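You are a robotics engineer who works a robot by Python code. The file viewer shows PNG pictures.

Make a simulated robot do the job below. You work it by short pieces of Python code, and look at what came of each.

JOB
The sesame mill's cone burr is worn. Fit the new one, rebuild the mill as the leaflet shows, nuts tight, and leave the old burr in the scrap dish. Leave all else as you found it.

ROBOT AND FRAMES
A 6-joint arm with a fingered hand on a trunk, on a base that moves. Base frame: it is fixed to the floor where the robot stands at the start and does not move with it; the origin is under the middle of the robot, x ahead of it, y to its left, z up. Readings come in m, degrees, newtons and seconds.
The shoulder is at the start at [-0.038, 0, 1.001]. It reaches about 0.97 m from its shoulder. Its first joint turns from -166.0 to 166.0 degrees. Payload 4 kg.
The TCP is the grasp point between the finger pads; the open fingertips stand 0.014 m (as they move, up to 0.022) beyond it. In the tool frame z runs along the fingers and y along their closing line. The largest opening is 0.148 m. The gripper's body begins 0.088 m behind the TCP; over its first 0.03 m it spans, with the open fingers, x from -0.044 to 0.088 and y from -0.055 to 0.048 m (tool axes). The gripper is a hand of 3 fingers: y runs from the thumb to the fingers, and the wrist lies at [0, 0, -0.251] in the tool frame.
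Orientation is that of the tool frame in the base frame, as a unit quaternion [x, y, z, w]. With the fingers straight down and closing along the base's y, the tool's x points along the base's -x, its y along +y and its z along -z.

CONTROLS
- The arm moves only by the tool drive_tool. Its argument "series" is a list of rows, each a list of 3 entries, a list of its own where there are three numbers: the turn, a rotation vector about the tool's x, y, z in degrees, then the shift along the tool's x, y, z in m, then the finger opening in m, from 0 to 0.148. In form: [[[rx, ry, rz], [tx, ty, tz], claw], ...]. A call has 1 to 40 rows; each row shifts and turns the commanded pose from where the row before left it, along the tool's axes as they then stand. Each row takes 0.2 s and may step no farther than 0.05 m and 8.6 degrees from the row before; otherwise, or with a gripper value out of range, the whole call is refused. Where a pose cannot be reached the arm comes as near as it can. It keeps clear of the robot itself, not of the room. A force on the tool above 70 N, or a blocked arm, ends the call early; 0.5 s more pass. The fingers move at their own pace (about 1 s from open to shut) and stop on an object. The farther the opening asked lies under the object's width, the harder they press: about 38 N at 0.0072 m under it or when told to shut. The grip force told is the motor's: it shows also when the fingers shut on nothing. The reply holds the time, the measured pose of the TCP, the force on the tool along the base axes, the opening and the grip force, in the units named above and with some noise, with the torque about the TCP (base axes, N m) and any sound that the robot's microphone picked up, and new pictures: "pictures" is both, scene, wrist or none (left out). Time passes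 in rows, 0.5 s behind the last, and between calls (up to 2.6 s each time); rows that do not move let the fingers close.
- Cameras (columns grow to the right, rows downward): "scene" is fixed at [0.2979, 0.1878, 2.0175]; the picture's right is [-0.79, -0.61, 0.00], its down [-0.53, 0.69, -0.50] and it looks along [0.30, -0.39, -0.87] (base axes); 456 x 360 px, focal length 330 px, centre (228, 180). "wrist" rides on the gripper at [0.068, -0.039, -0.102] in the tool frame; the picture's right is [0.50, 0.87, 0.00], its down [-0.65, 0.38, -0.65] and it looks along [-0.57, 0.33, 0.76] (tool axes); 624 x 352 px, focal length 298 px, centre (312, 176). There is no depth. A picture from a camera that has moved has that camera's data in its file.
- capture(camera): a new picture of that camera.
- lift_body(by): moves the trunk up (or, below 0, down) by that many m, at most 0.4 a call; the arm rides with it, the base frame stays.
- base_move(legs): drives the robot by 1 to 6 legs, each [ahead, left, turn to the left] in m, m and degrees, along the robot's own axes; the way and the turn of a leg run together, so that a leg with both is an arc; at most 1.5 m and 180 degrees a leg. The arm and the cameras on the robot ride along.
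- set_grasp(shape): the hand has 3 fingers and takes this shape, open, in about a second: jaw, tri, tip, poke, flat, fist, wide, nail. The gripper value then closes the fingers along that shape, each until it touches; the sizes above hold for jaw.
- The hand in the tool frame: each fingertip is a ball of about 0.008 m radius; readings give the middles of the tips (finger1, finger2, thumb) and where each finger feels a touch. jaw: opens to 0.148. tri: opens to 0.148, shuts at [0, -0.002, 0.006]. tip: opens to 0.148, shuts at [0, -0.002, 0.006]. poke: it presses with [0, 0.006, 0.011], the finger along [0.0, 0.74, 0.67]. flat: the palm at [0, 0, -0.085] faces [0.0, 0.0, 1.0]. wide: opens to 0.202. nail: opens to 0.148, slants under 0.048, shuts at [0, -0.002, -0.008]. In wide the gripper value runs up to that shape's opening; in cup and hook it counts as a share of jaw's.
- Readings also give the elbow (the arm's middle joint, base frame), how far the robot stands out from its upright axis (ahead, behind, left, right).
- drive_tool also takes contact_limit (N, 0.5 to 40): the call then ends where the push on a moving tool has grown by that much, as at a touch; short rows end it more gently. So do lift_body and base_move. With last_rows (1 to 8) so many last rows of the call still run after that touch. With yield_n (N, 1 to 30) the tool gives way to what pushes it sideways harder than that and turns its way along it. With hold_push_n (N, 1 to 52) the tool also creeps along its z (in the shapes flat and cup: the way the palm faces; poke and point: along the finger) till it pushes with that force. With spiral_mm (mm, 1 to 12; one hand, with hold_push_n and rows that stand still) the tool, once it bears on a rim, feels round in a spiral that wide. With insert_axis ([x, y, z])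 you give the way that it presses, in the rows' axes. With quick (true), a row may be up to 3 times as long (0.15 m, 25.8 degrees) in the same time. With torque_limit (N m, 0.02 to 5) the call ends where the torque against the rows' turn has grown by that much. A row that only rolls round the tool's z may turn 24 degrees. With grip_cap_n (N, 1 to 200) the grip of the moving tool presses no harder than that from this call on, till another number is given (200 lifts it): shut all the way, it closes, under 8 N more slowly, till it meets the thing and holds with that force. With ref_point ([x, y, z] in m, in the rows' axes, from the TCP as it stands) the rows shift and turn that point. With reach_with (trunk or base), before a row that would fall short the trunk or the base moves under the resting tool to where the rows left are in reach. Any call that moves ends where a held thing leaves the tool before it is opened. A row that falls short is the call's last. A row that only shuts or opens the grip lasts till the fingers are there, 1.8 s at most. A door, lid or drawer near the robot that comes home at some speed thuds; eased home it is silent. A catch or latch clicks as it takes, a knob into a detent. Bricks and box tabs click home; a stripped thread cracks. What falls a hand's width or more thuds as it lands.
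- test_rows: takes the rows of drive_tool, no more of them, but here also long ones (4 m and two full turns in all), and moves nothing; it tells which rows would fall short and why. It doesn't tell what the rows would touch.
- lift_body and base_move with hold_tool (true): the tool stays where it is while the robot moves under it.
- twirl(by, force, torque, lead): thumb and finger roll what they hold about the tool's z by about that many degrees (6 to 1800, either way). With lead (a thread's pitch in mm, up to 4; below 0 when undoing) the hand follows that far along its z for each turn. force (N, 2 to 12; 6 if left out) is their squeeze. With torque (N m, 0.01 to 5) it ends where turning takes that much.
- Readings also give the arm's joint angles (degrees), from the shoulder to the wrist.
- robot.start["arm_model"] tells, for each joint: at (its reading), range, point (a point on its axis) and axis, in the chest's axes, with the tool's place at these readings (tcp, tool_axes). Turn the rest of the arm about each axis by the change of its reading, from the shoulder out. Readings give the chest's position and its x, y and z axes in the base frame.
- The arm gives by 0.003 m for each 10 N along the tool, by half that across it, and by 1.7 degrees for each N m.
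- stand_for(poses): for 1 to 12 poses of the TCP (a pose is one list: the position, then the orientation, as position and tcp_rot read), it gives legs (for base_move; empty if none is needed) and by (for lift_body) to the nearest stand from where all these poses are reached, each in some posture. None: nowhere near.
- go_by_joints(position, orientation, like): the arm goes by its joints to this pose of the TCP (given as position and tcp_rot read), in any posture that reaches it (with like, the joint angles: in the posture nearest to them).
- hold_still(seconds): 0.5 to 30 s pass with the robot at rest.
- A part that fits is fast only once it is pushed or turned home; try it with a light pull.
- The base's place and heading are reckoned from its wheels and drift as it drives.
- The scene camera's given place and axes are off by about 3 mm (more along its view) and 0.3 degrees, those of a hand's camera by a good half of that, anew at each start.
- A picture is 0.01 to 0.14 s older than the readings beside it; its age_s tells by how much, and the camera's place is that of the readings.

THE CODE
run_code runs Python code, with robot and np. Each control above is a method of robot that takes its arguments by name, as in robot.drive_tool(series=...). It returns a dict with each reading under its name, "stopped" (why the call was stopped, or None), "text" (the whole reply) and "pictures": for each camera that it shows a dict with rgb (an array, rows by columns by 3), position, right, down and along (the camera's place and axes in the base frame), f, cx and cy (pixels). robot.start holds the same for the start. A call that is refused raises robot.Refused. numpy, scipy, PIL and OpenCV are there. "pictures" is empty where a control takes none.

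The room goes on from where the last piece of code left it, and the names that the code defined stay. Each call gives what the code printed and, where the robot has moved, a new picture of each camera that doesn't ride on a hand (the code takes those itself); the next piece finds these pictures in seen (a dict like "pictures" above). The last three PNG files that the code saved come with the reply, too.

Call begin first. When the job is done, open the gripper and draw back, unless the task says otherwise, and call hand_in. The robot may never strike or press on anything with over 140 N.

Request:
begin()

```text
The code runs in /workdir/runs/start0.
clock: 0.0
position: [0.1105, -0.4066, 1.1396]
tcp_rot: [0.0, 1.0, 0.0, 0.001]
contact_force: [-0.6, 0.2, -0.9]
ft_torque: [0.0, -0.01, 0.02]
gripper_width: 0.1481
grip_force: 0.1
shape: jaw
fingertips: [[0.071, 0.0419, 0.0061], [-0.0716, 0.041, 0.0064], [-0.0008, -0.0823, 0.0062]]
joint angles: [80.3, 4.6, 0.0, 85.0, 11.2, 88.5, -170.4]
elbow: [0.0485, -0.0666, 1.3604]
trunk travel left (down, up): [-0.15, 0.167]
robot x, y, heading: [0.0041, 0.0009, 0.0]
stands out: [0.26, 0.316, 0.363, 0.498]
chest position: [-0.0671, 0.0001, 1.0058]
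chest axes: [[0.9806, 0.0, -0.196], [0.0, 1.0, 0.0], [0.196, 0.0, 0.9806]]
at 0 s; pictures: scene
```

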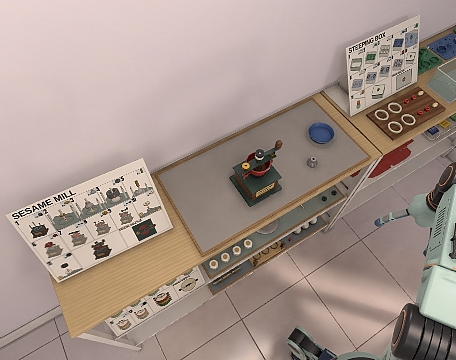

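```python
from PIL import Image
import numpy as np, cv2
s=robot.start
for k,v in s.items():
    if k not in('pictures','text'): print(k,v)
print(s['pictures'].keys())
p=s['pictures']['scene']
print({k:v for k,v in p.items() if k!='rgb'})
Image.fromarray(p['rgb']).resize((1824,1440),Image.LANCZOS).save('s.png')
w=robot.capture(camera='wrist')
print(w.keys())
pw=w['pictures']['wrist']
print({k:v for k,v in pw.items() if k!='rgb'})
Image.fromarray(pw['rgb']).resize((1248,704),Image.LANCZOS).save('w.png')
```

```text
stopped None
clock 0.0
position [0.1105, -0.4066, 1.1396]
tcp_rot [0.0, 1.0, 0.0, 0.001]
contact_force [-0.6, 0.2, -0.9]
ft_torque [0.0, -0.01, 0.02]
gripper_width 0.1481
grip_force 0.1
shape jaw
fingertips [[0.071, 0.0419, 0.0061], [-0.0716, 0.041, 0.0064], [-0.0008, -0.0823, 0.0062]]
joint angles [80.3, 4.6, 0.0, 85.0, 11.2, 88.5, -170.4]
elbow [0.0485, -0.0666, 1.3604]
trunk travel left (down, up) [-0.15, 0.167]
robot x, y, heading [0.0041, 0.0009, 0.0]
stands out [0.26, 0.316, 0.363, 0.498]
chest position [-0.0671, 0.0001, 1.0058]
chest axes [[0.9806, 0.0, -0.196], [0.0, 1.0, 0.0], [0.196, 0.0, 0.9806]]
arm_model {'at': [80.3, 4.61, 0.0, 84.95, 11.19, 88.53, -170.41], 'range': [[-164.0, 164.0], [-84.0, 118.0], [0.0, 0.0], [2.0, 147.0], [-164.0, 164.0], [-115.0, 115.0], [-172.0, 172.0]], 'point': [[0.03, 0.0, -0.1675], [0.03, 0.0, 0.0], [0.0315, -0.0089, 0.112], [0.0415, -0.067, 0.3701], [0.06, -0.1757, 0.409], [0.0997, -0.4074, 0.4108], [0.1134, -0.4074, 0.3422]], 'axis': [[0.0, 0.0, -1.0], [0.9857, 0.1685, 0.0], [0.0, 0.0, 0.0], [0.9857, 0.1685, 0.0], [0.1685, -0.9857, 0.0077], [0.9667, 0.1668, 0.194], [0.1968, 0.0, -0.9804]], 'slides': [False, False, False, False, False, False, False], 'tcp': [0.149, -0.4074, 0.165], 'tool_axes': [[-0.9804, -0.0003, -0.1968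], [-0.0003, 1.0, -0.0001], [0.1968, 0.0, -0.9804]]}
dict_keys(['scene', 'wrist'])
{'position': array([0.2979, 0.1878, 2.0175]), 'right': array([-0.7894, -0.6139,  0.    ]), 'down': array([-0.5333,  0.6858, -0.4952]), 'along': array([ 0.304 , -0.3909, -0.8688]), 'f': 330.3, 'cx': 228.0, 'cy': 180.0, 'age_s': 0.04}
dict_keys(['stopped', 'text', 'taken', 'pictures'])
{'position': array([ 0.0426, -0.4454,  1.242 ]), 'right': array([-4.996e-01,  8.662e-01, -4.000e-04]), 'down': array([0.6555, 0.3784, 0.6536]), 'along': array([ 0.5663,  0.3262, -0.7568]), 'f': 298.4, 'cx': 312.0, 'cy': 176.0, 'age_s': 0.041}
at 0 s; pictures: s.png, w.png
```

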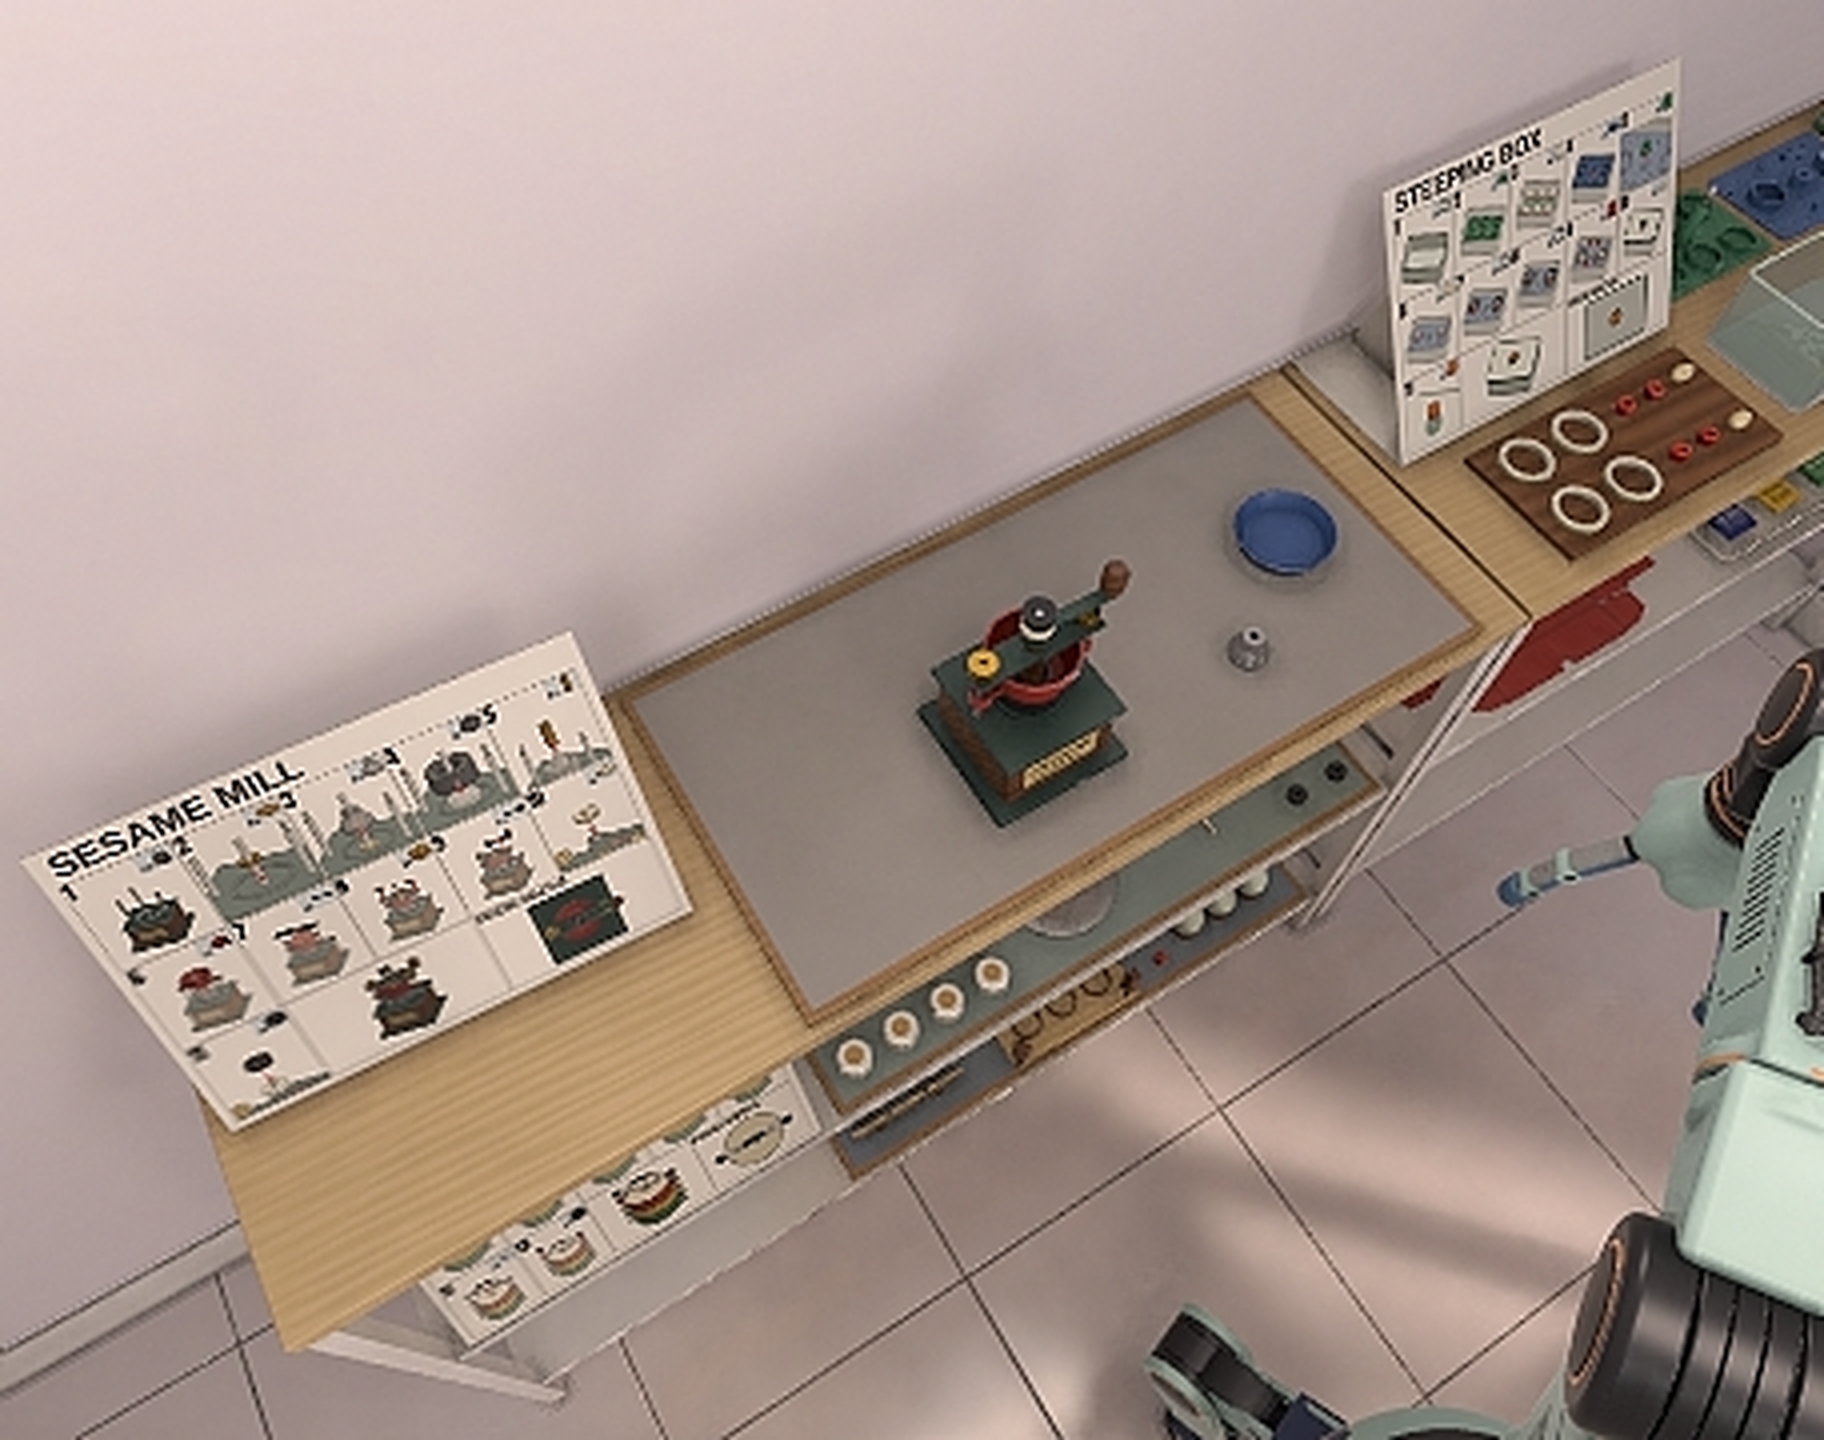

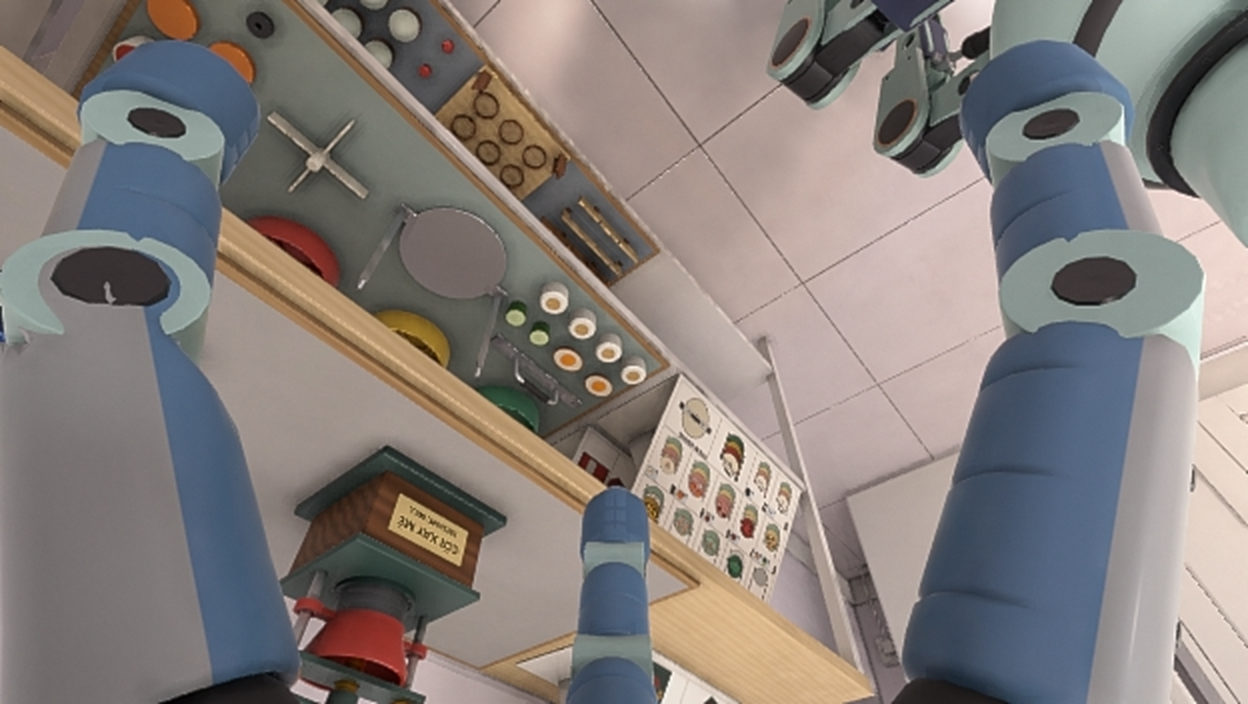

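```python
from scipy.spatial.transform import Rotation as R
def ray(p,u,v):
    d=np.array(p['along'])+np.array(p['right'])*(u-p['cx'])/p['f']+np.array(p['down'])*(v-p['cy'])/p['f']
    return np.array(p['position'],float),d/np.linalg.norm(d)
def onz(p,u,v,z):
    o,d=ray(p,u,v); return o+d*(z-o[2])/d[2]
def tri(*rs):
    A=np.zeros((3,3));b=np.zeros(3)
    for o,d in rs:
        M=np.eye(3)-np.outer(d,d);A+=M;b+=M@o
    x=np.linalg.solve(A,b)
    return x,[round(float(np.linalg.norm(np.cross(x-o,d))),4) for o,d in rs]
def proj(p,X):
    d=np.array(X)-p['position']; z=d@p['along']
    return np.array([p['cx']+p['f']*(d@p['right'])/z,p['cy']+p['f']*(d@p['down'])/z])
np.set_printoptions(precision=4,suppress=True,linewidth=160)
ps=p
print(tri(ray(ps,1003/4,826/4),ray(pw,507/2,522/2)))
print(tri(ray(ps,1127/4,753/4),ray(pw,388/2,447/2)))
print(tri(ray(ps,812/4,1026/4),ray(pw,700/2,585/2)))
print(tri(ray(ps,290/4,1350/4),ray(pw,873/2,697/2)))
```

```text
(array([ 0.5557, -0.2828,  0.8951]), [0.0037, 0.0037])
(array([ 0.5064, -0.42  ,  0.8914]), [0.0024, 0.0024])
(array([ 0.5775, -0.0287,  0.8852]), [0.004, 0.004])
(array([0.7359, 0.4162, 0.8819]), [0.0056, 0.0056])
at 0 s; pictures: none, as the robot has not moved
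```

```python
for n,(u,v,z) in dict(matFL=(812,1026,.885),matFR=(1483,630,.885),matBR=(1255,393,.885),matBL=(620,700,.885),dish=(1285,535,.905),burr=(1248,655,.895),leafBL=(232,1133,.885),leafBR=(693,912,.885),tblFL=(290,1350,.885),tblFR=(1530,615,.885),millFL=(1003,826,.89),millFR=(1127,753,.89),millBL=(920,712,.89)).items():
    print(n,onz(ps,u/4,v/4,z))
```

```text
matFL [ 0.5745 -0.0259  0.885 ]
matFR [ 0.2968 -0.7655  0.885 ]
matBR [ 0.6486 -0.9049  0.885 ]
matBL [ 0.9376 -0.1614  0.885 ]
dish [ 0.5147 -0.731   0.905 ]
burr [ 0.47   -0.5842  0.895 ]
leafBL [0.8993 0.3421 0.885 ]
leafBR [ 0.7281 -0.0403  0.885 ]
tblFL [0.7298 0.4185 0.885 ]
tblFR [ 0.2667 -0.8124  0.885 ]
millFL [ 0.5546 -0.2815  0.89  ]
millFR [ 0.5055 -0.4183  0.89  ]
millBL [ 0.6918 -0.3315  0.89  ]
at 0 s; pictures: none, as the robot has not moved
```

```python
import time, json
ST={'r':robot.start}
def brief(r):
    ks=['clock','position','contact_force','ft_torque','gripper_width','grip_force']
    print(' | '.join(f"{k}={r.get(k)}" for k in ks),'| stopped=',r.get('stopped'))
def upd(r,v=True):
    ST['r']=r
    if v: brief(r)
    return r
def pose():
    r=ST['r']; return np.array(r['position']),R.from_quat(r['tcp_rot'])
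r=upd(robot.lift_body(by=0.12)); print(r['text'])
N=np.array([0.936,-0.351,0]);N/=np.linalg.norm(N);T=np.array([-N[1],N[0],0])
tgt=0.17*N+0.25*T
print(tgt)
r=upd(robot.base_move(legs=[[0,0,-20.5],[0.165,0.25,0]])); print(r['text'])
```

```text
clock=2.0 | position=[0.1105, -0.407, 1.2598] | contact_force=[-0.4, 0.6, -0.3] | ft_torque=[-0.02, 0.0, 0.01] | gripper_width=0.1481 | grip_force=0.1 | stopped= None
clock: 2.0
position: [0.1105, -0.407, 1.2598]
tcp_rot: [0.0, 1.0, 0.0, 0.001]
contact_force: [-0.4, 0.6, -0.3]
ft_torque: [-0.02, 0.0, 0.01]
gripper_width: 0.1481
grip_force: 0.1
shape: jaw
fingertips: [[0.071, 0.0419, 0.0061], [-0.0716, 0.041, 0.0064], [-0.0008, -0.0823, 0.0062]]
joint angles: [78.5, 4.9, 0.0, 85.7, 7.7, 87.9, -168.7]
elbow: [0.0367, -0.0671, 1.4852]
trunk travel left (down, up): [-0.27, 0.047]
robot x, y, heading: [0.0041, 0.0009, 0.0]
stands out: [0.26, 0.282, 0.363, 0.498]
chest position: [-0.0557, -0.0001, 1.1254]
chest axes: [[0.9906, 0.0, -0.1366], [0.0, 1.0, 0.0], [0.1366, 0.0, 0.9906]]
[0.247  0.1744 0.    ]
clock=6.0 | position=[0.2102, -0.2415, 1.2585] | contact_force=[-0.3, -0.2, -0.2] | ft_torque=[0.01, 0.0, -0.03] | gripper_width=0.1481 | grip_force=0.0 | stopped= None
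clock: 6.0
position: [0.2102, -0.2415, 1.2585]
tcp_rot: [0.171, 0.985, -0.001, 0.0]
contact_force: [-0.3, -0.2, -0.2]
ft_torque: [0.01, 0.0, -0.03]
gripper_width: 0.1481
grip_force: 0.0
shape: jaw
fingertips: [[0.071, 0.0419, 0.0061], [-0.0716, 0.041, 0.0064], [-0.0008, -0.0823, 0.0062]]
joint angles: [78.6, 4.9, 0.0, 85.6, 7.8, 88.0, -168.7]
elbow: [0.2554, 0.105, 1.4845]
trunk travel left (down, up): [-0.27, 0.047]
robot x, y, heading: [0.2425, 0.1777, -19.8]
stands out: [0.26, 0.282, 0.362, 0.499]
chest position: [0.1886, 0.1983, 1.1236]
chest axes: [[0.9328, -0.3333, -0.137], [0.3366, 0.9417, 0.0006], [0.1288, -0.0467, 0.9906]]
at 6 s; pictures: scene
```

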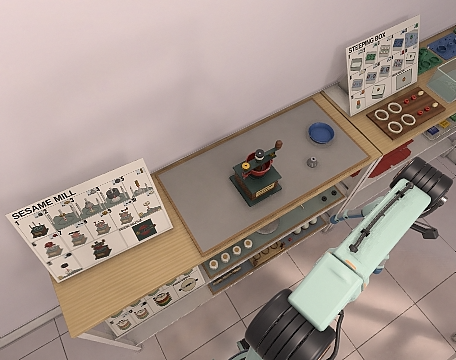

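```python
R0=R.from_quat(robot.start['tcp_rot']); p0=np.array(robot.start['position'])
CAMP=np.array([0.068,-0.039,-0.102])
CAMR=R0.inv().as_matrix()@np.stack([pw['right'],pw['down'],pw['along']],1)
print(CAMR, R0.inv().apply(pw['position']-p0))
def look_pose(cam,target,flip=True,upv=(0,0,1),roll=0):
    cam=np.array(cam,float); a=np.array(target,float)-cam; a/=np.linalg.norm(a)
    rt=np.cross(a,upv); rt/=np.linalg.norm(rt); dn=np.cross(a,rt)
    if flip: rt,dn=-rt,-dn
    M=np.stack([rt,dn,a],1)@R.from_euler('z',roll,degrees=True).as_matrix()
    Rt=R.from_matrix(M@CAMR.T)
    return cam-Rt.apply(CAMP),Rt
def mkrows(pa,Ra,pb,Rb,op,step=0.03,astep=6,n=None):
    pa=np.array(pa,float);pb=np.array(pb,float)
    rv=(Ra.inv()*Rb).as_rotvec()
    if n is None: n=max(1,int(np.ceil(np.linalg.norm(pb-pa)/step-1e-9)),int(np.ceil(np.degrees(np.linalg.norm(rv))/astep-1e-9)))
    rows=[]
    for i in range(n):
        Ri=Ra*R.from_rotvec(rv*i/n)
        rows.append([np.degrees(rv/n).tolist(),Ri.inv().apply((pb-pa)/n).tolist(),float(op)])
    return rows
OP={'v':0.148}
def goto(pb,Rb=None,op=None,step=0.03,astep=6,v=True,extra=0,**kw):
    pa,Ra=pose()
    if Rb is None: Rb=Ra
    if op is None: op=OP['v']
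    OP['v']=op
    rows=mkrows(pa,Ra,pb,Rb,op,step,astep)+[[[0,0,0],[0,0,0],op]]*extra
    while rows:
        r=upd(robot.drive_tool(series=rows[:40],**kw),False); rows=rows[40:]
        if r['stopped']: break
    if v:
        brief(r); p,Rr=pose(); print('  err mm',np.round((p-pb)*1000,1),'deg',round(np.degrees((Rr.inv()*Rb).magnitude()),2),'J',r['joint angles'])
    return r
def test(pb,Rb):
    pa,Ra=pose()
    rows=mkrows(pa,Ra,pb,Rb,OP['v'],0.05,8)
    t=robot.test_rows(series=rows[:40]); print(t['text'])
PICS={}
def snap(name,scale=2,rot=True,crop=None):
    p=robot.capture(camera='wrist')['pictures']['wrist']; PICS[name]=p
    show(p,name,scale,rot,crop); return p
def show(p,name,scale=2,rot=True,crop=None):
    im=Image.fromarray(p['rgb'])
    if rot: im=im.rotate(180)
    if crop: im=im.crop(crop)
    im.resize((int(im.width*scale),int(im.height*scale)),Image.LANCZOS).save(name+'.png')
LN=np.array([0.913,-0.408,0]);LT=np.array([0.408,0.913,0])
LC=np.array([0.814,0.151,0.885])+0.04*LN+np.array([0,0,0.14])
pb,Rb=look_pose(LC-0.33*LN+np.array([0,0,0.13]),LC)
print(pb,Rb.as_matrix()); test(pb,Rb)
```

```text
[[ 0.4996 -0.6568 -0.5648]
 [ 0.8662  0.3784  0.3262]
 [-0.0006 -0.6523  0.7579]] [ 0.0677 -0.0388 -0.1025]
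[0.6559 0.2214 1.1013] [[-0.4957  0.7572  0.4254]
 [ 0.7688  0.6104 -0.1907]
 [-0.4041  0.2325 -0.8847]]
would fall short: row 5, 6, 7, 8, 9, 10, 11, 12, 13, 14 (row 5: the arm would meet the robot's body; short by 0.003 m and 0.0 degrees; another posture of the arm reaches the last pose; with reach_with the robot looks for a place from which the rows are in reach)
fingertips at the last pose, as now bent (base frame): [[0.654, 0.3, 1.079], [0.725, 0.191, 1.136], [0.596, 0.17, 1.078]]
at 6 s; pictures: scene
```

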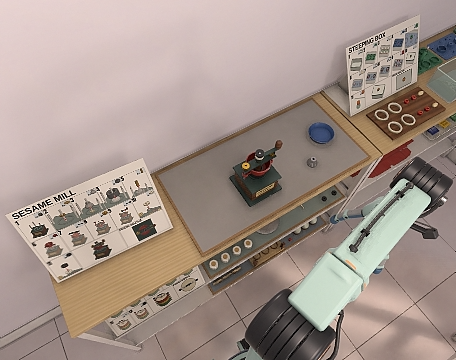

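```python
pa,Ra=pose()
Rm=Ra*R.from_rotvec((Ra.inv()*Rb).as_rotvec()*0.5)
test(np.array([0.56,-0.1,1.26]),Rm)
goto([0.56,-0.1,1.26],Rm)
test(pb,Rb)
```

```text
every row is in reach
fingertips at the last pose, as now bent (base frame): [[0.53, -0.026, 1.243], [0.64, -0.109, 1.275], [0.513, -0.166, 1.248]]
clock=9.2 | position=[0.5608, -0.1035, 1.2622] | contact_force=[0.5, 0.7, -0.2] | ft_torque=[-0.01, 0.0, -0.02] | gripper_width=0.1481 | grip_force=0.2 | stopped= None
  err mm [ 0.8 -3.5  2.2] deg 0.24 J [28.3, -5.7, 0.0, 93.0, 11.6, 73.8, -102.8]
every row is in reach
fingertips at the last pose, as now bent (base frame): [[0.654, 0.303, 1.076], [0.724, 0.194, 1.133], [0.596, 0.174, 1.076]]
at 9 s; pictures: scene
```

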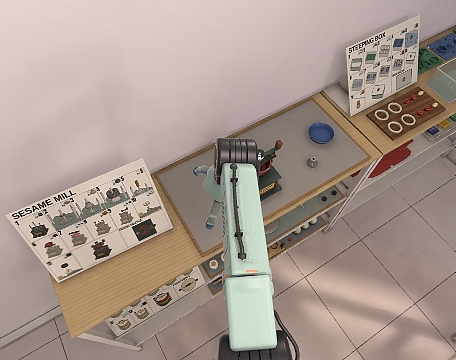

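```python
r=upd(robot.hold_still(seconds=0.5))
goto(pb,Rb,extra=2)
snap('l1',3)
```

```text
clock=9.7 | position=[0.5607, -0.1035, 1.2623] | contact_force=[-0.1, -0.5, 0.2] | ft_torque=[-0.02, 0.01, -0.04] | gripper_width=0.1481 | grip_force=0.0 | stopped= None
clock=13.1 | position=[0.6557, 0.2247, 1.0996] | contact_force=[-0.2, 0.0, 0.1] | ft_torque=[0.01, -0.01, 0.0] | gripper_width=0.1481 | grip_force=0.1 | stopped= None
  err mm [-0.2  3.3 -1.7] deg 0.39 J [-37.0, -6.1, 0.0, 125.7, -37.8, 38.2, 7.5]
at 13 s; pictures: scene, l1.png
```

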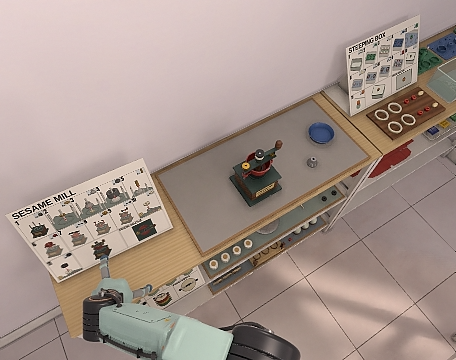

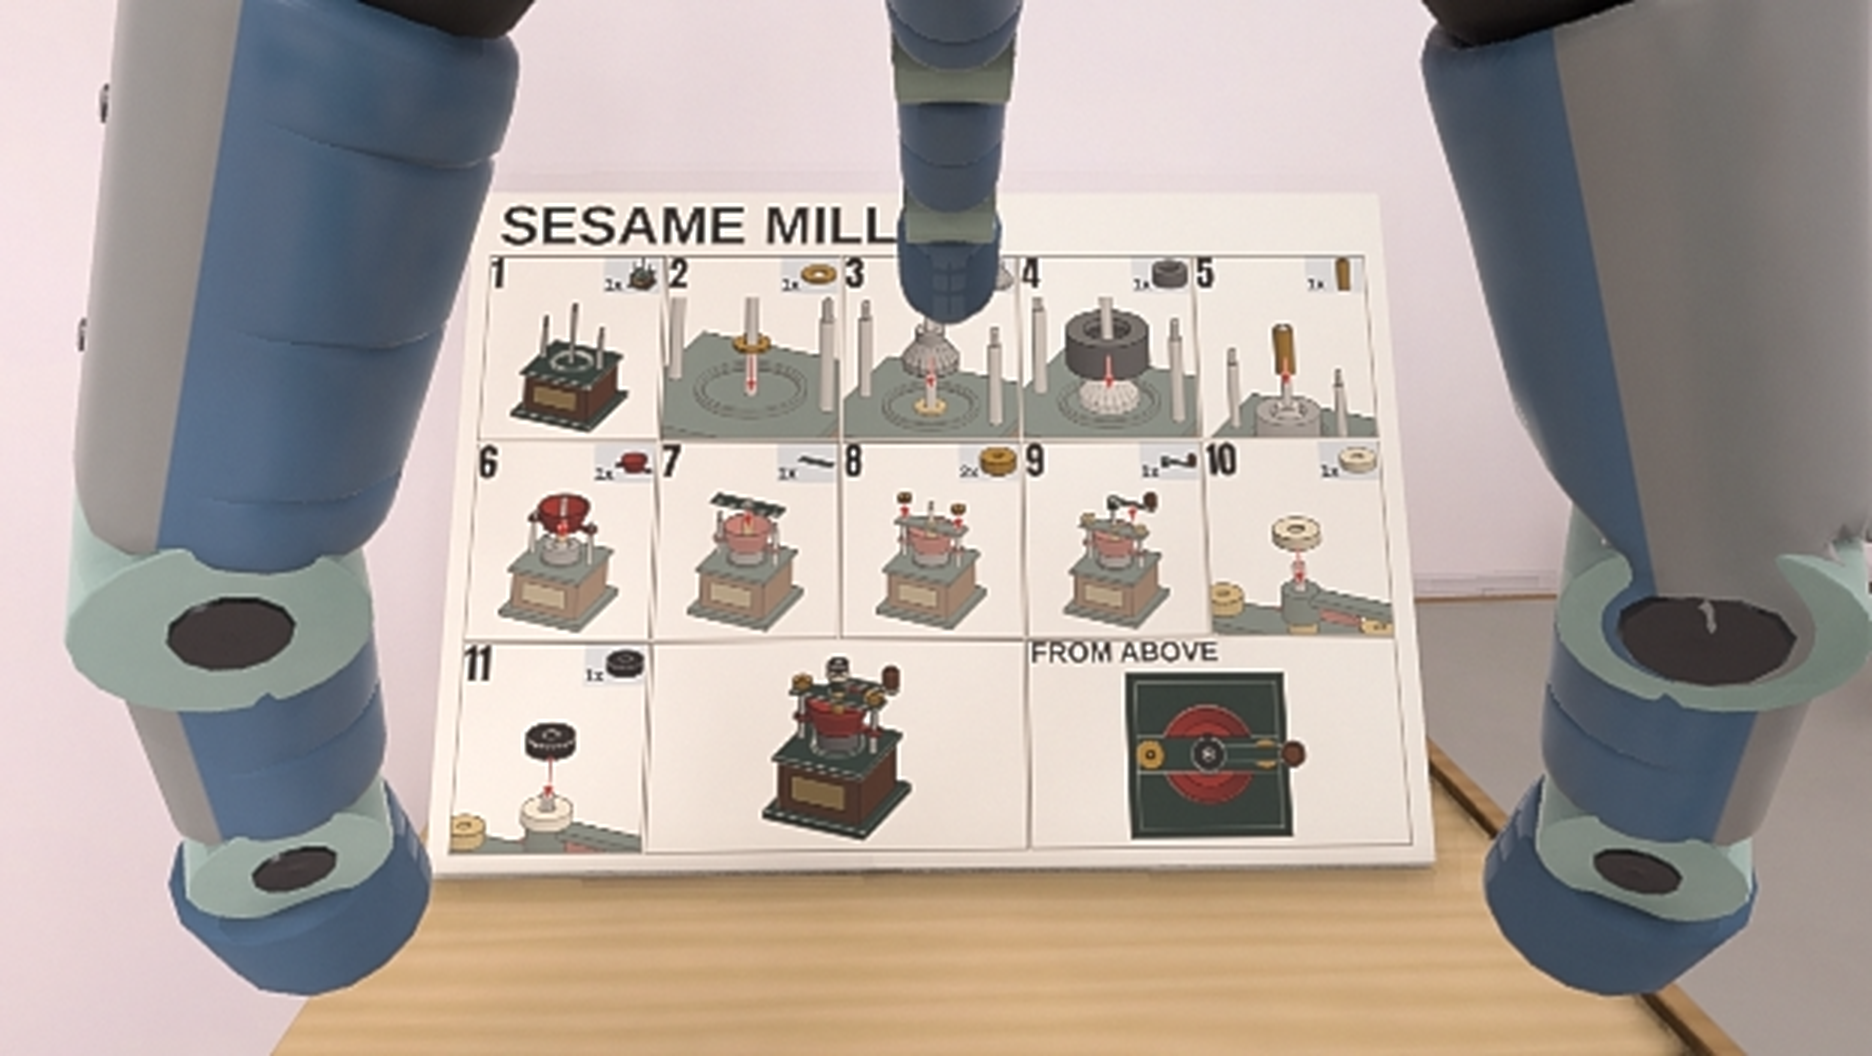

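```python
p=PICS['l1']
def uv(p,x,y,scale,rot=True,crop=None):
    u=x/scale;v=y/scale
    if crop: u+=crop[0];v+=crop[1]
    H,W=p['rgb'].shape[:2]
    if rot: u=W-u;v=H-v
    return u,v
for (a,b) in [((1380,195),(570,632)),((1435,862),(693,912)),((435,872),(232,1133))]:
    print(tri(ray(p,*uv(p,*a,3)),ray(ps,b[0]/4,b[1]/4)))
```

```text
(array([ 0.8678, -0.1003,  1.1457]), [0.0029, 0.0029])
(array([ 0.7307, -0.0387,  0.8883]), [0.0038, 0.0038])
(array([0.8964, 0.3405, 0.8906]), [0.0008, 0.0008])
at 13 s; pictures: none, as the robot has not moved
```

```python
BR=np.array([0.7307,-0.0387,0.888]);BL=np.array([0.8964,0.3405,0.888]);TR=np.array([0.8678,-0.1003,1.1457])
ex=BR-BL;ey=TR-BR;ln=np.cross(ex,ey);ln/=np.linalg.norm(ln);print(ln)
def leafview(a,b,d,name):
    c=BL+a*ex+b*ey
    pb,Rb=look_pose(c+ln*d,c)
    tips=[pb+Rb.apply(t) for t in ST['r']['fingertips']]
    print('clear',[round(float((t-BL)@ln),3) for t in tips],[round(t[2],3) for t in tips])
    goto(pb,Rb,extra=1)
    snap(name,3.6,crop=(100,50,524,352))
leafview(0.27,0.80,0.24,'l2')
leafview(0.72,0.80,0.24,'l3')
leafview(0.6,0.45,0.24,'l4')
```

```text
[-0.7916  0.3459  0.5038]
clear [0.133, 0.053, 0.133] [np.float64(1.125), np.float64(1.165), np.float64(1.125)]
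clock=15.4 | position=[0.8691, 0.2322, 1.145] | contact_force=[0.3, -0.6, -0.3] | ft_torque=[-0.02, -0.01, 0.01] | gripper_width=0.1481 | grip_force=0.0 | stopped= None
  err mm [-0.6  3.6  0.8] deg 0.51 J [-29.2, 26.2, 0.0, 68.1, -15.6, 63.5, -23.0]
clear [0.133, 0.053, 0.133] [np.float64(1.125), np.float64(1.165), np.float64(1.125)]
clock=17.3 | position=[0.7951, 0.0547, 1.1427] | contact_force=[-0.1, -0.3, -0.4] | ft_torque=[-0.01, 0.03, 0.0] | gripper_width=0.1481 | grip_force=0.1 | stopped= None
  err mm [ 0.  -3.3 -1.5] deg 0.36 J [-9.0, 13.6, 0.0, 87.3, -6.6, 52.7, -43.9]
clear [0.133, 0.053, 0.133] [np.float64(1.035), np.float64(1.075), np.float64(1.035)]
clock=18.6 | position=[0.7673, 0.1263, 1.0567] | contact_force=[0.0, 0.8, 0.3] | ft_torque=[0.02, -0.02, 0.0] | gripper_width=0.1481 | grip_force=0.1 | stopped= None
  err mm [0.3 1.2 2.7] deg 0.31 J [-17.1, 13.1, 0.0, 103.6, -14.1, 38.6, -29.8]
at 19 s; pictures: scene, l2.png, l3.png, l4.png
```

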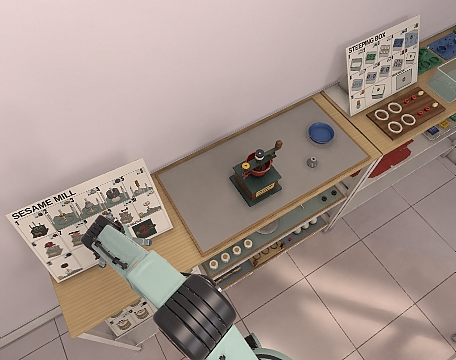

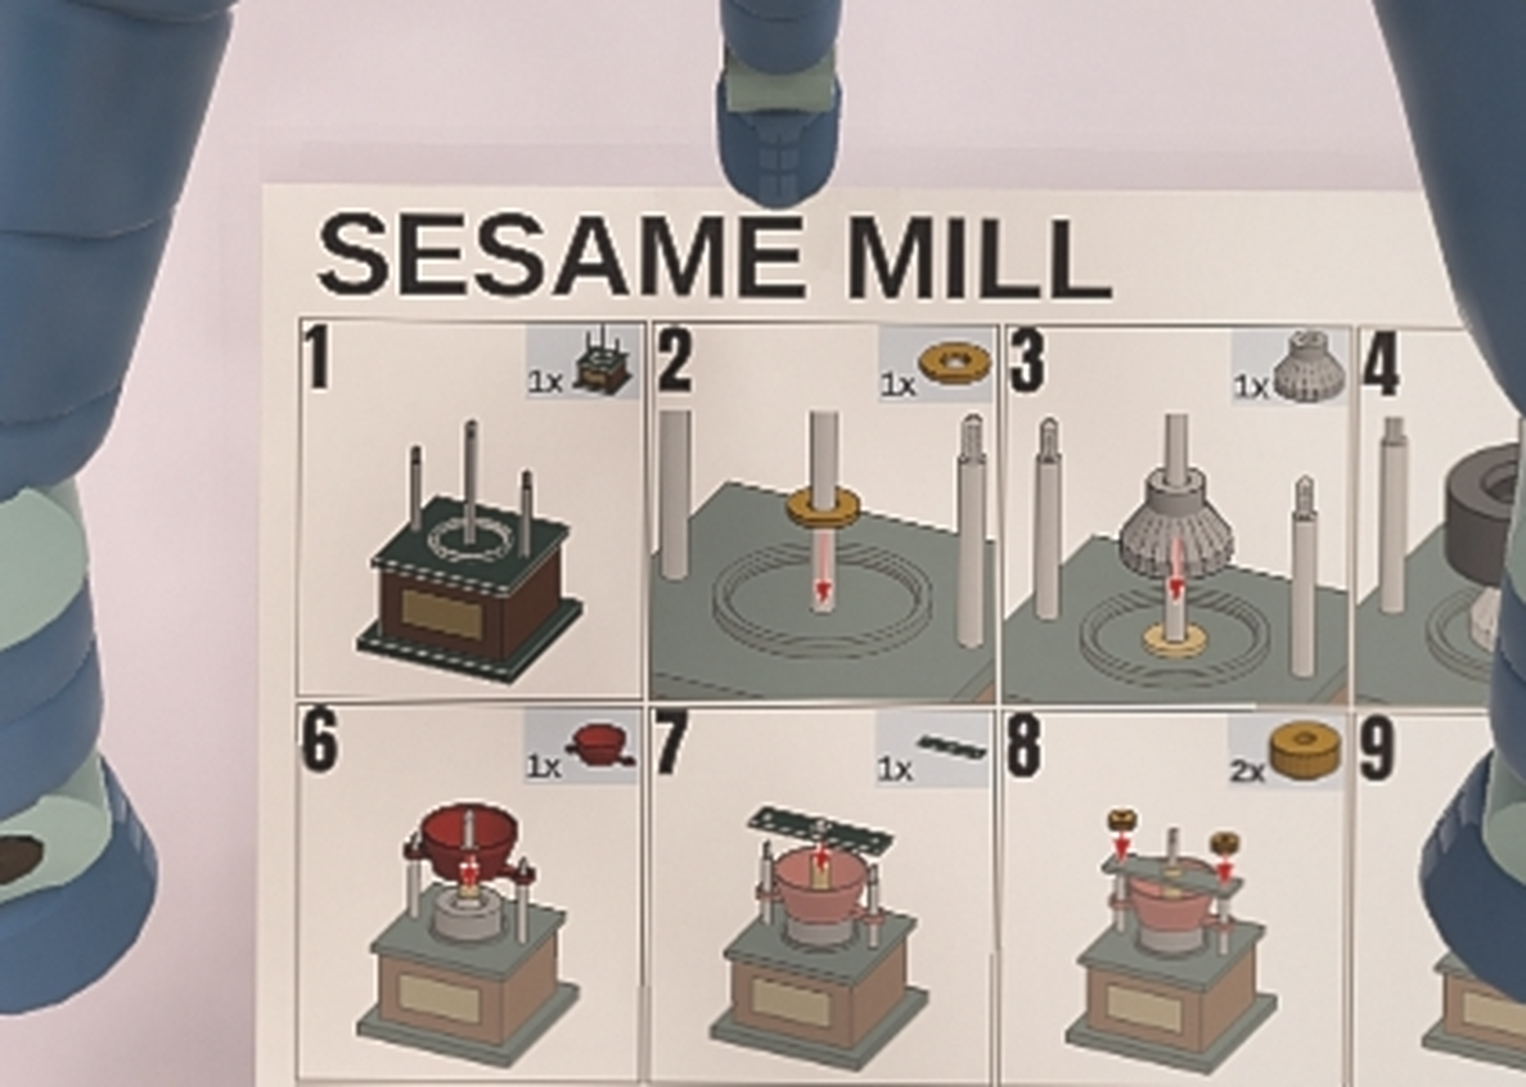

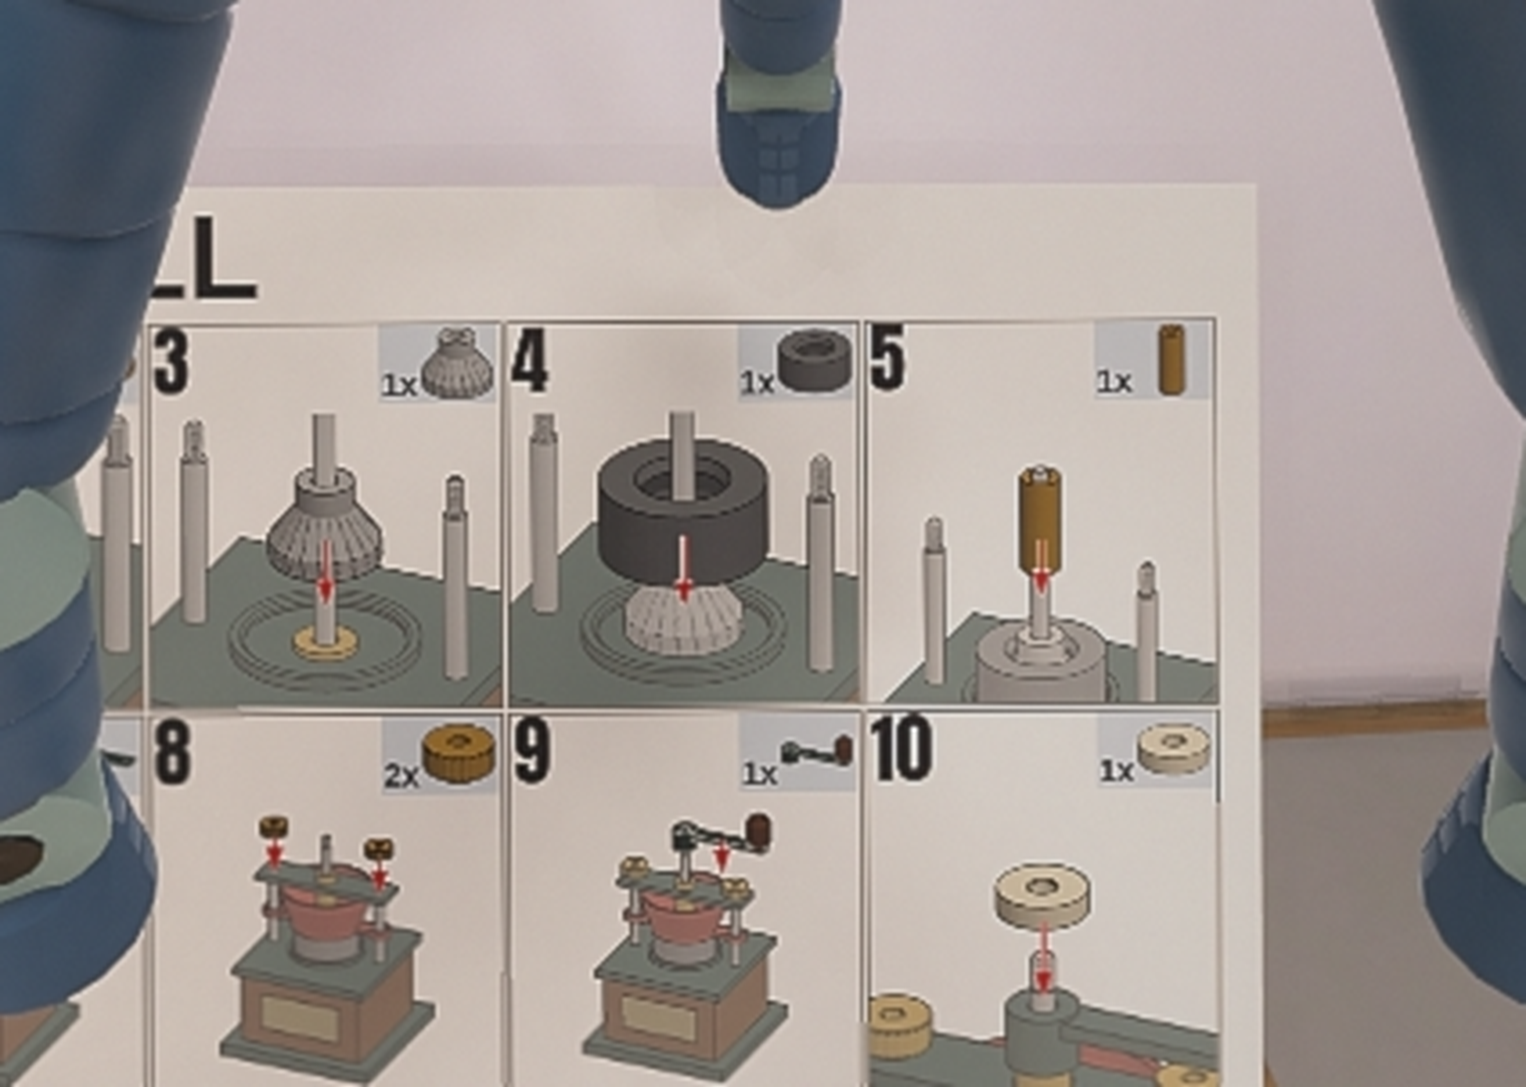

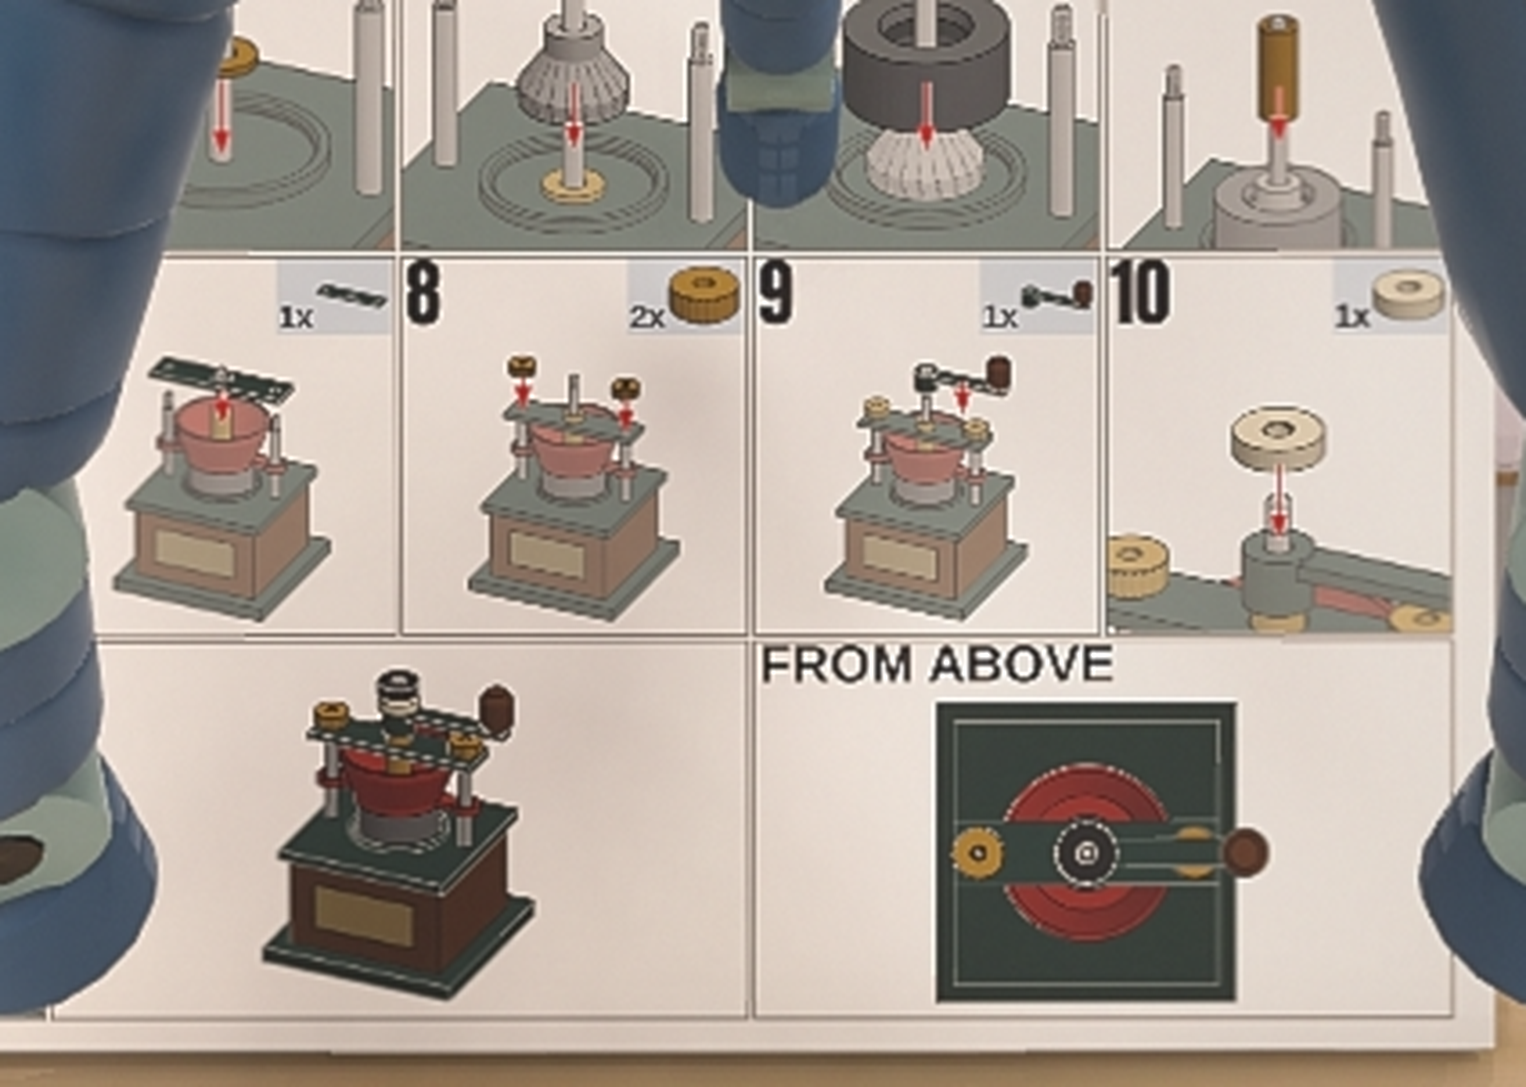

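```python
def down(head):
    # tool pointing down; head = heading (deg) of the tool's y axis (thumb -> fingers)
    y=np.array([np.cos(np.radians(head)),np.sin(np.radians(head)),0]);z=np.array([0,0,-1.])
    return R.from_matrix(np.stack([np.cross(y,z),y,z],1))
def nt(n,t,z): return n*N+t*T+np.array([0,0,z])
def tont(p): return np.array([p@N,p@T,p[2]])
HN=np.degrees(np.arctan2(N[1],N[0]));print(HN)
pa,Ra=pose()
goto(pa+ln*0.1+np.array([0,0,0.05]))
goto(nt(0.56,0.25,1.27),down(HN+60))
r=upd(robot.base_move(legs=[[0.04,-0.42,0]])); print(r['text'])
```

```text
-20.556045219583464
clock=20.0 | position=[0.687, 0.1631, 1.1568] | contact_force=[0.3, -0.3, 0.3] | ft_torque=[-0.02, 0.01, 0.04] | gripper_width=0.1481 | grip_force=0.0 | stopped= None
  err mm [-1.1  2.2 -0.3] deg 0.26 J [-22.8, -3.9, 0.0, 109.1, -14.4, 51.0, -26.5]
clock=21.8 | position=[0.6119, 0.0356, 1.2664] | contact_force=[0.3, 0.1, -0.3] | ft_torque=[0.02, -0.01, 0.01] | gripper_width=0.1481 | grip_force=0.1 | stopped= None
  err mm [-0.2 -1.9 -3.6] deg 0.01 J [1.7, -2.0, 0.0, 85.6, 0.2, 88.4, -60.8]
clock=25.9 | position=[0.5174, -0.3594, 1.2664] | contact_force=[-0.6, -0.2, 0.5] | ft_torque=[0.01, -0.02, 0.04] | gripper_width=0.1481 | grip_force=0.0 | stopped= None
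clock: 25.9
position: [0.5174, -0.3594, 1.2664]
tcp_rot: [0.424, 0.905, -0.002, 0.0]
contact_force: [-0.6, -0.2, 0.5]
ft_torque: [0.01, -0.02, 0.04]
gripper_width: 0.1481
grip_force: 0.0
shape: jaw
fingertips: [[0.071, 0.0419, 0.0061], [-0.0716, 0.041, 0.0064], [-0.0008, -0.0823, 0.0062]]
joint angles: [1.5, -2.0, 0.0, 85.6, 0.0, 88.5, -60.7]
elbow: [0.1944, -0.2357, 1.4846]
trunk travel left (down, up): [-0.27, 0.047]
robot x, y, heading: [0.1444, -0.2169, -19.2]
stands out: [0.488, 0.281, 0.364, 0.26]
chest position: [0.0932, -0.1992, 1.125]
chest axes: [[0.9342, -0.3293, -0.1372], [0.3324, 0.9431, -0.0006], [0.1296, -0.045, 0.9905]]
at 26 s; pictures: scene
```

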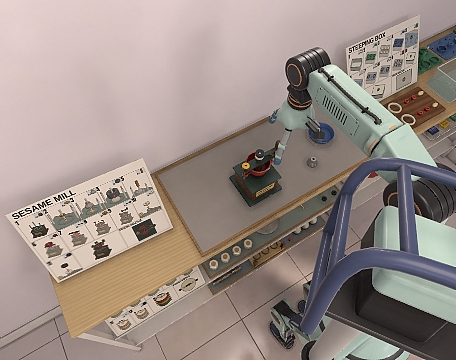

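```python
snap('m1',3)
Z=[[0,0,0],[0,0,0],0.148]
for rows in ([Z],[Z,Z,Z],[[[0,0,0],[0.01,0,0],0.148]],[Z],[[[0,0,0],[-0.01,0,0],0.148]],[[[0,0,0],[0,0,0.01],0.148]],[[[0,0,0],[0,0,-0.01],0.148]],[[[0,0,0],[0.03,0,0],0.148]]*4,[Z,Z],[[[0,0,0],[-0.03,0,0],0.148]]*4,[Z,Z]):
    pa,Ra=pose()
    r=upd(robot.drive_tool(series=rows),False)
    pb,Rb=pose()
    print(np.sum([x[1] for x in rows],0),'->',Ra.inv().apply(pb-pa).round(4),r['position'],r['tcp_rot'],r['chest position'],r['clock'])
```

```text
[0 0 0] -> [-0.0003 -0.0017 -0.0002] [0.5163, -0.3607, 1.2666] [0.424, 0.905, -0.002, 0.0] [0.0923, -0.1997, 1.1252] 26.2
[0 0 0] -> [ 0.0002  0.0001 -0.    ] [0.5163, -0.3605, 1.2666] [0.424, 0.905, -0.002, 0.0] [0.0923, -0.1996, 1.1252] 26.9
[0.01 0.   0.  ] -> [ 0.0102 -0.0009  0.0014] [0.5091, -0.3532, 1.2652] [0.424, 0.905, -0.002, 0.0] [0.0923, -0.1995, 1.1252] 27.6
[0 0 0] -> [ 0.0005 -0.001   0.0002] [0.508, -0.3535, 1.265] [0.424, 0.905, -0.002, 0.0] [0.0922, -0.1995, 1.1252] 27.9
[-0.01  0.    0.  ] -> [-0.0106 -0.0001 -0.0003] [0.5147, -0.3617, 1.2653] [0.424, 0.905, -0.002, 0.0] [0.0924, -0.1996, 1.1252] 28.6
[0.   0.   0.01] -> [-0.0005  0.0004  0.0098] [0.5153, -0.3619, 1.2555] [0.424, 0.905, -0.002, 0.0] [0.0923, -0.1996, 1.1252] 29.2
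[ 0.    0.   -0.01] -> [ 0.0023  0.0005 -0.0101] [0.5142, -0.3598, 1.2656] [0.424, 0.905, -0.002, 0.0] [0.0923, -0.1996, 1.1252] 29.8
[0.12 0.   0.  ] -> [0.1192 0.0001 0.0001] [0.438, -0.2682, 1.2653] [0.424, 0.906, -0.003, 0.003] [0.0922, -0.1996, 1.1252] 31.1
[0 0 0] -> [-0.0003  0.0001  0.    ] [0.4383, -0.2684, 1.2653] [0.424, 0.906, -0.002, 0.001] [0.0923, -0.1996, 1.1252] 31.5
[-0.12  0.    0.  ] -> [-0.1215 -0.0003  0.0005] [0.5159, -0.3619, 1.2652] [0.424, 0.905, -0.002, -0.001] [0.0922, -0.1996, 1.1252] 32.8
[0 0 0] -> [ 0.0003  0.0003 -0.0001] [0.5159, -0.3615, 1.2653] [0.424, 0.905, -0.002, 0.0] [0.0923, -0.1996, 1.1252] 33.2
at 33 s; pictures: scene, m1.png
```

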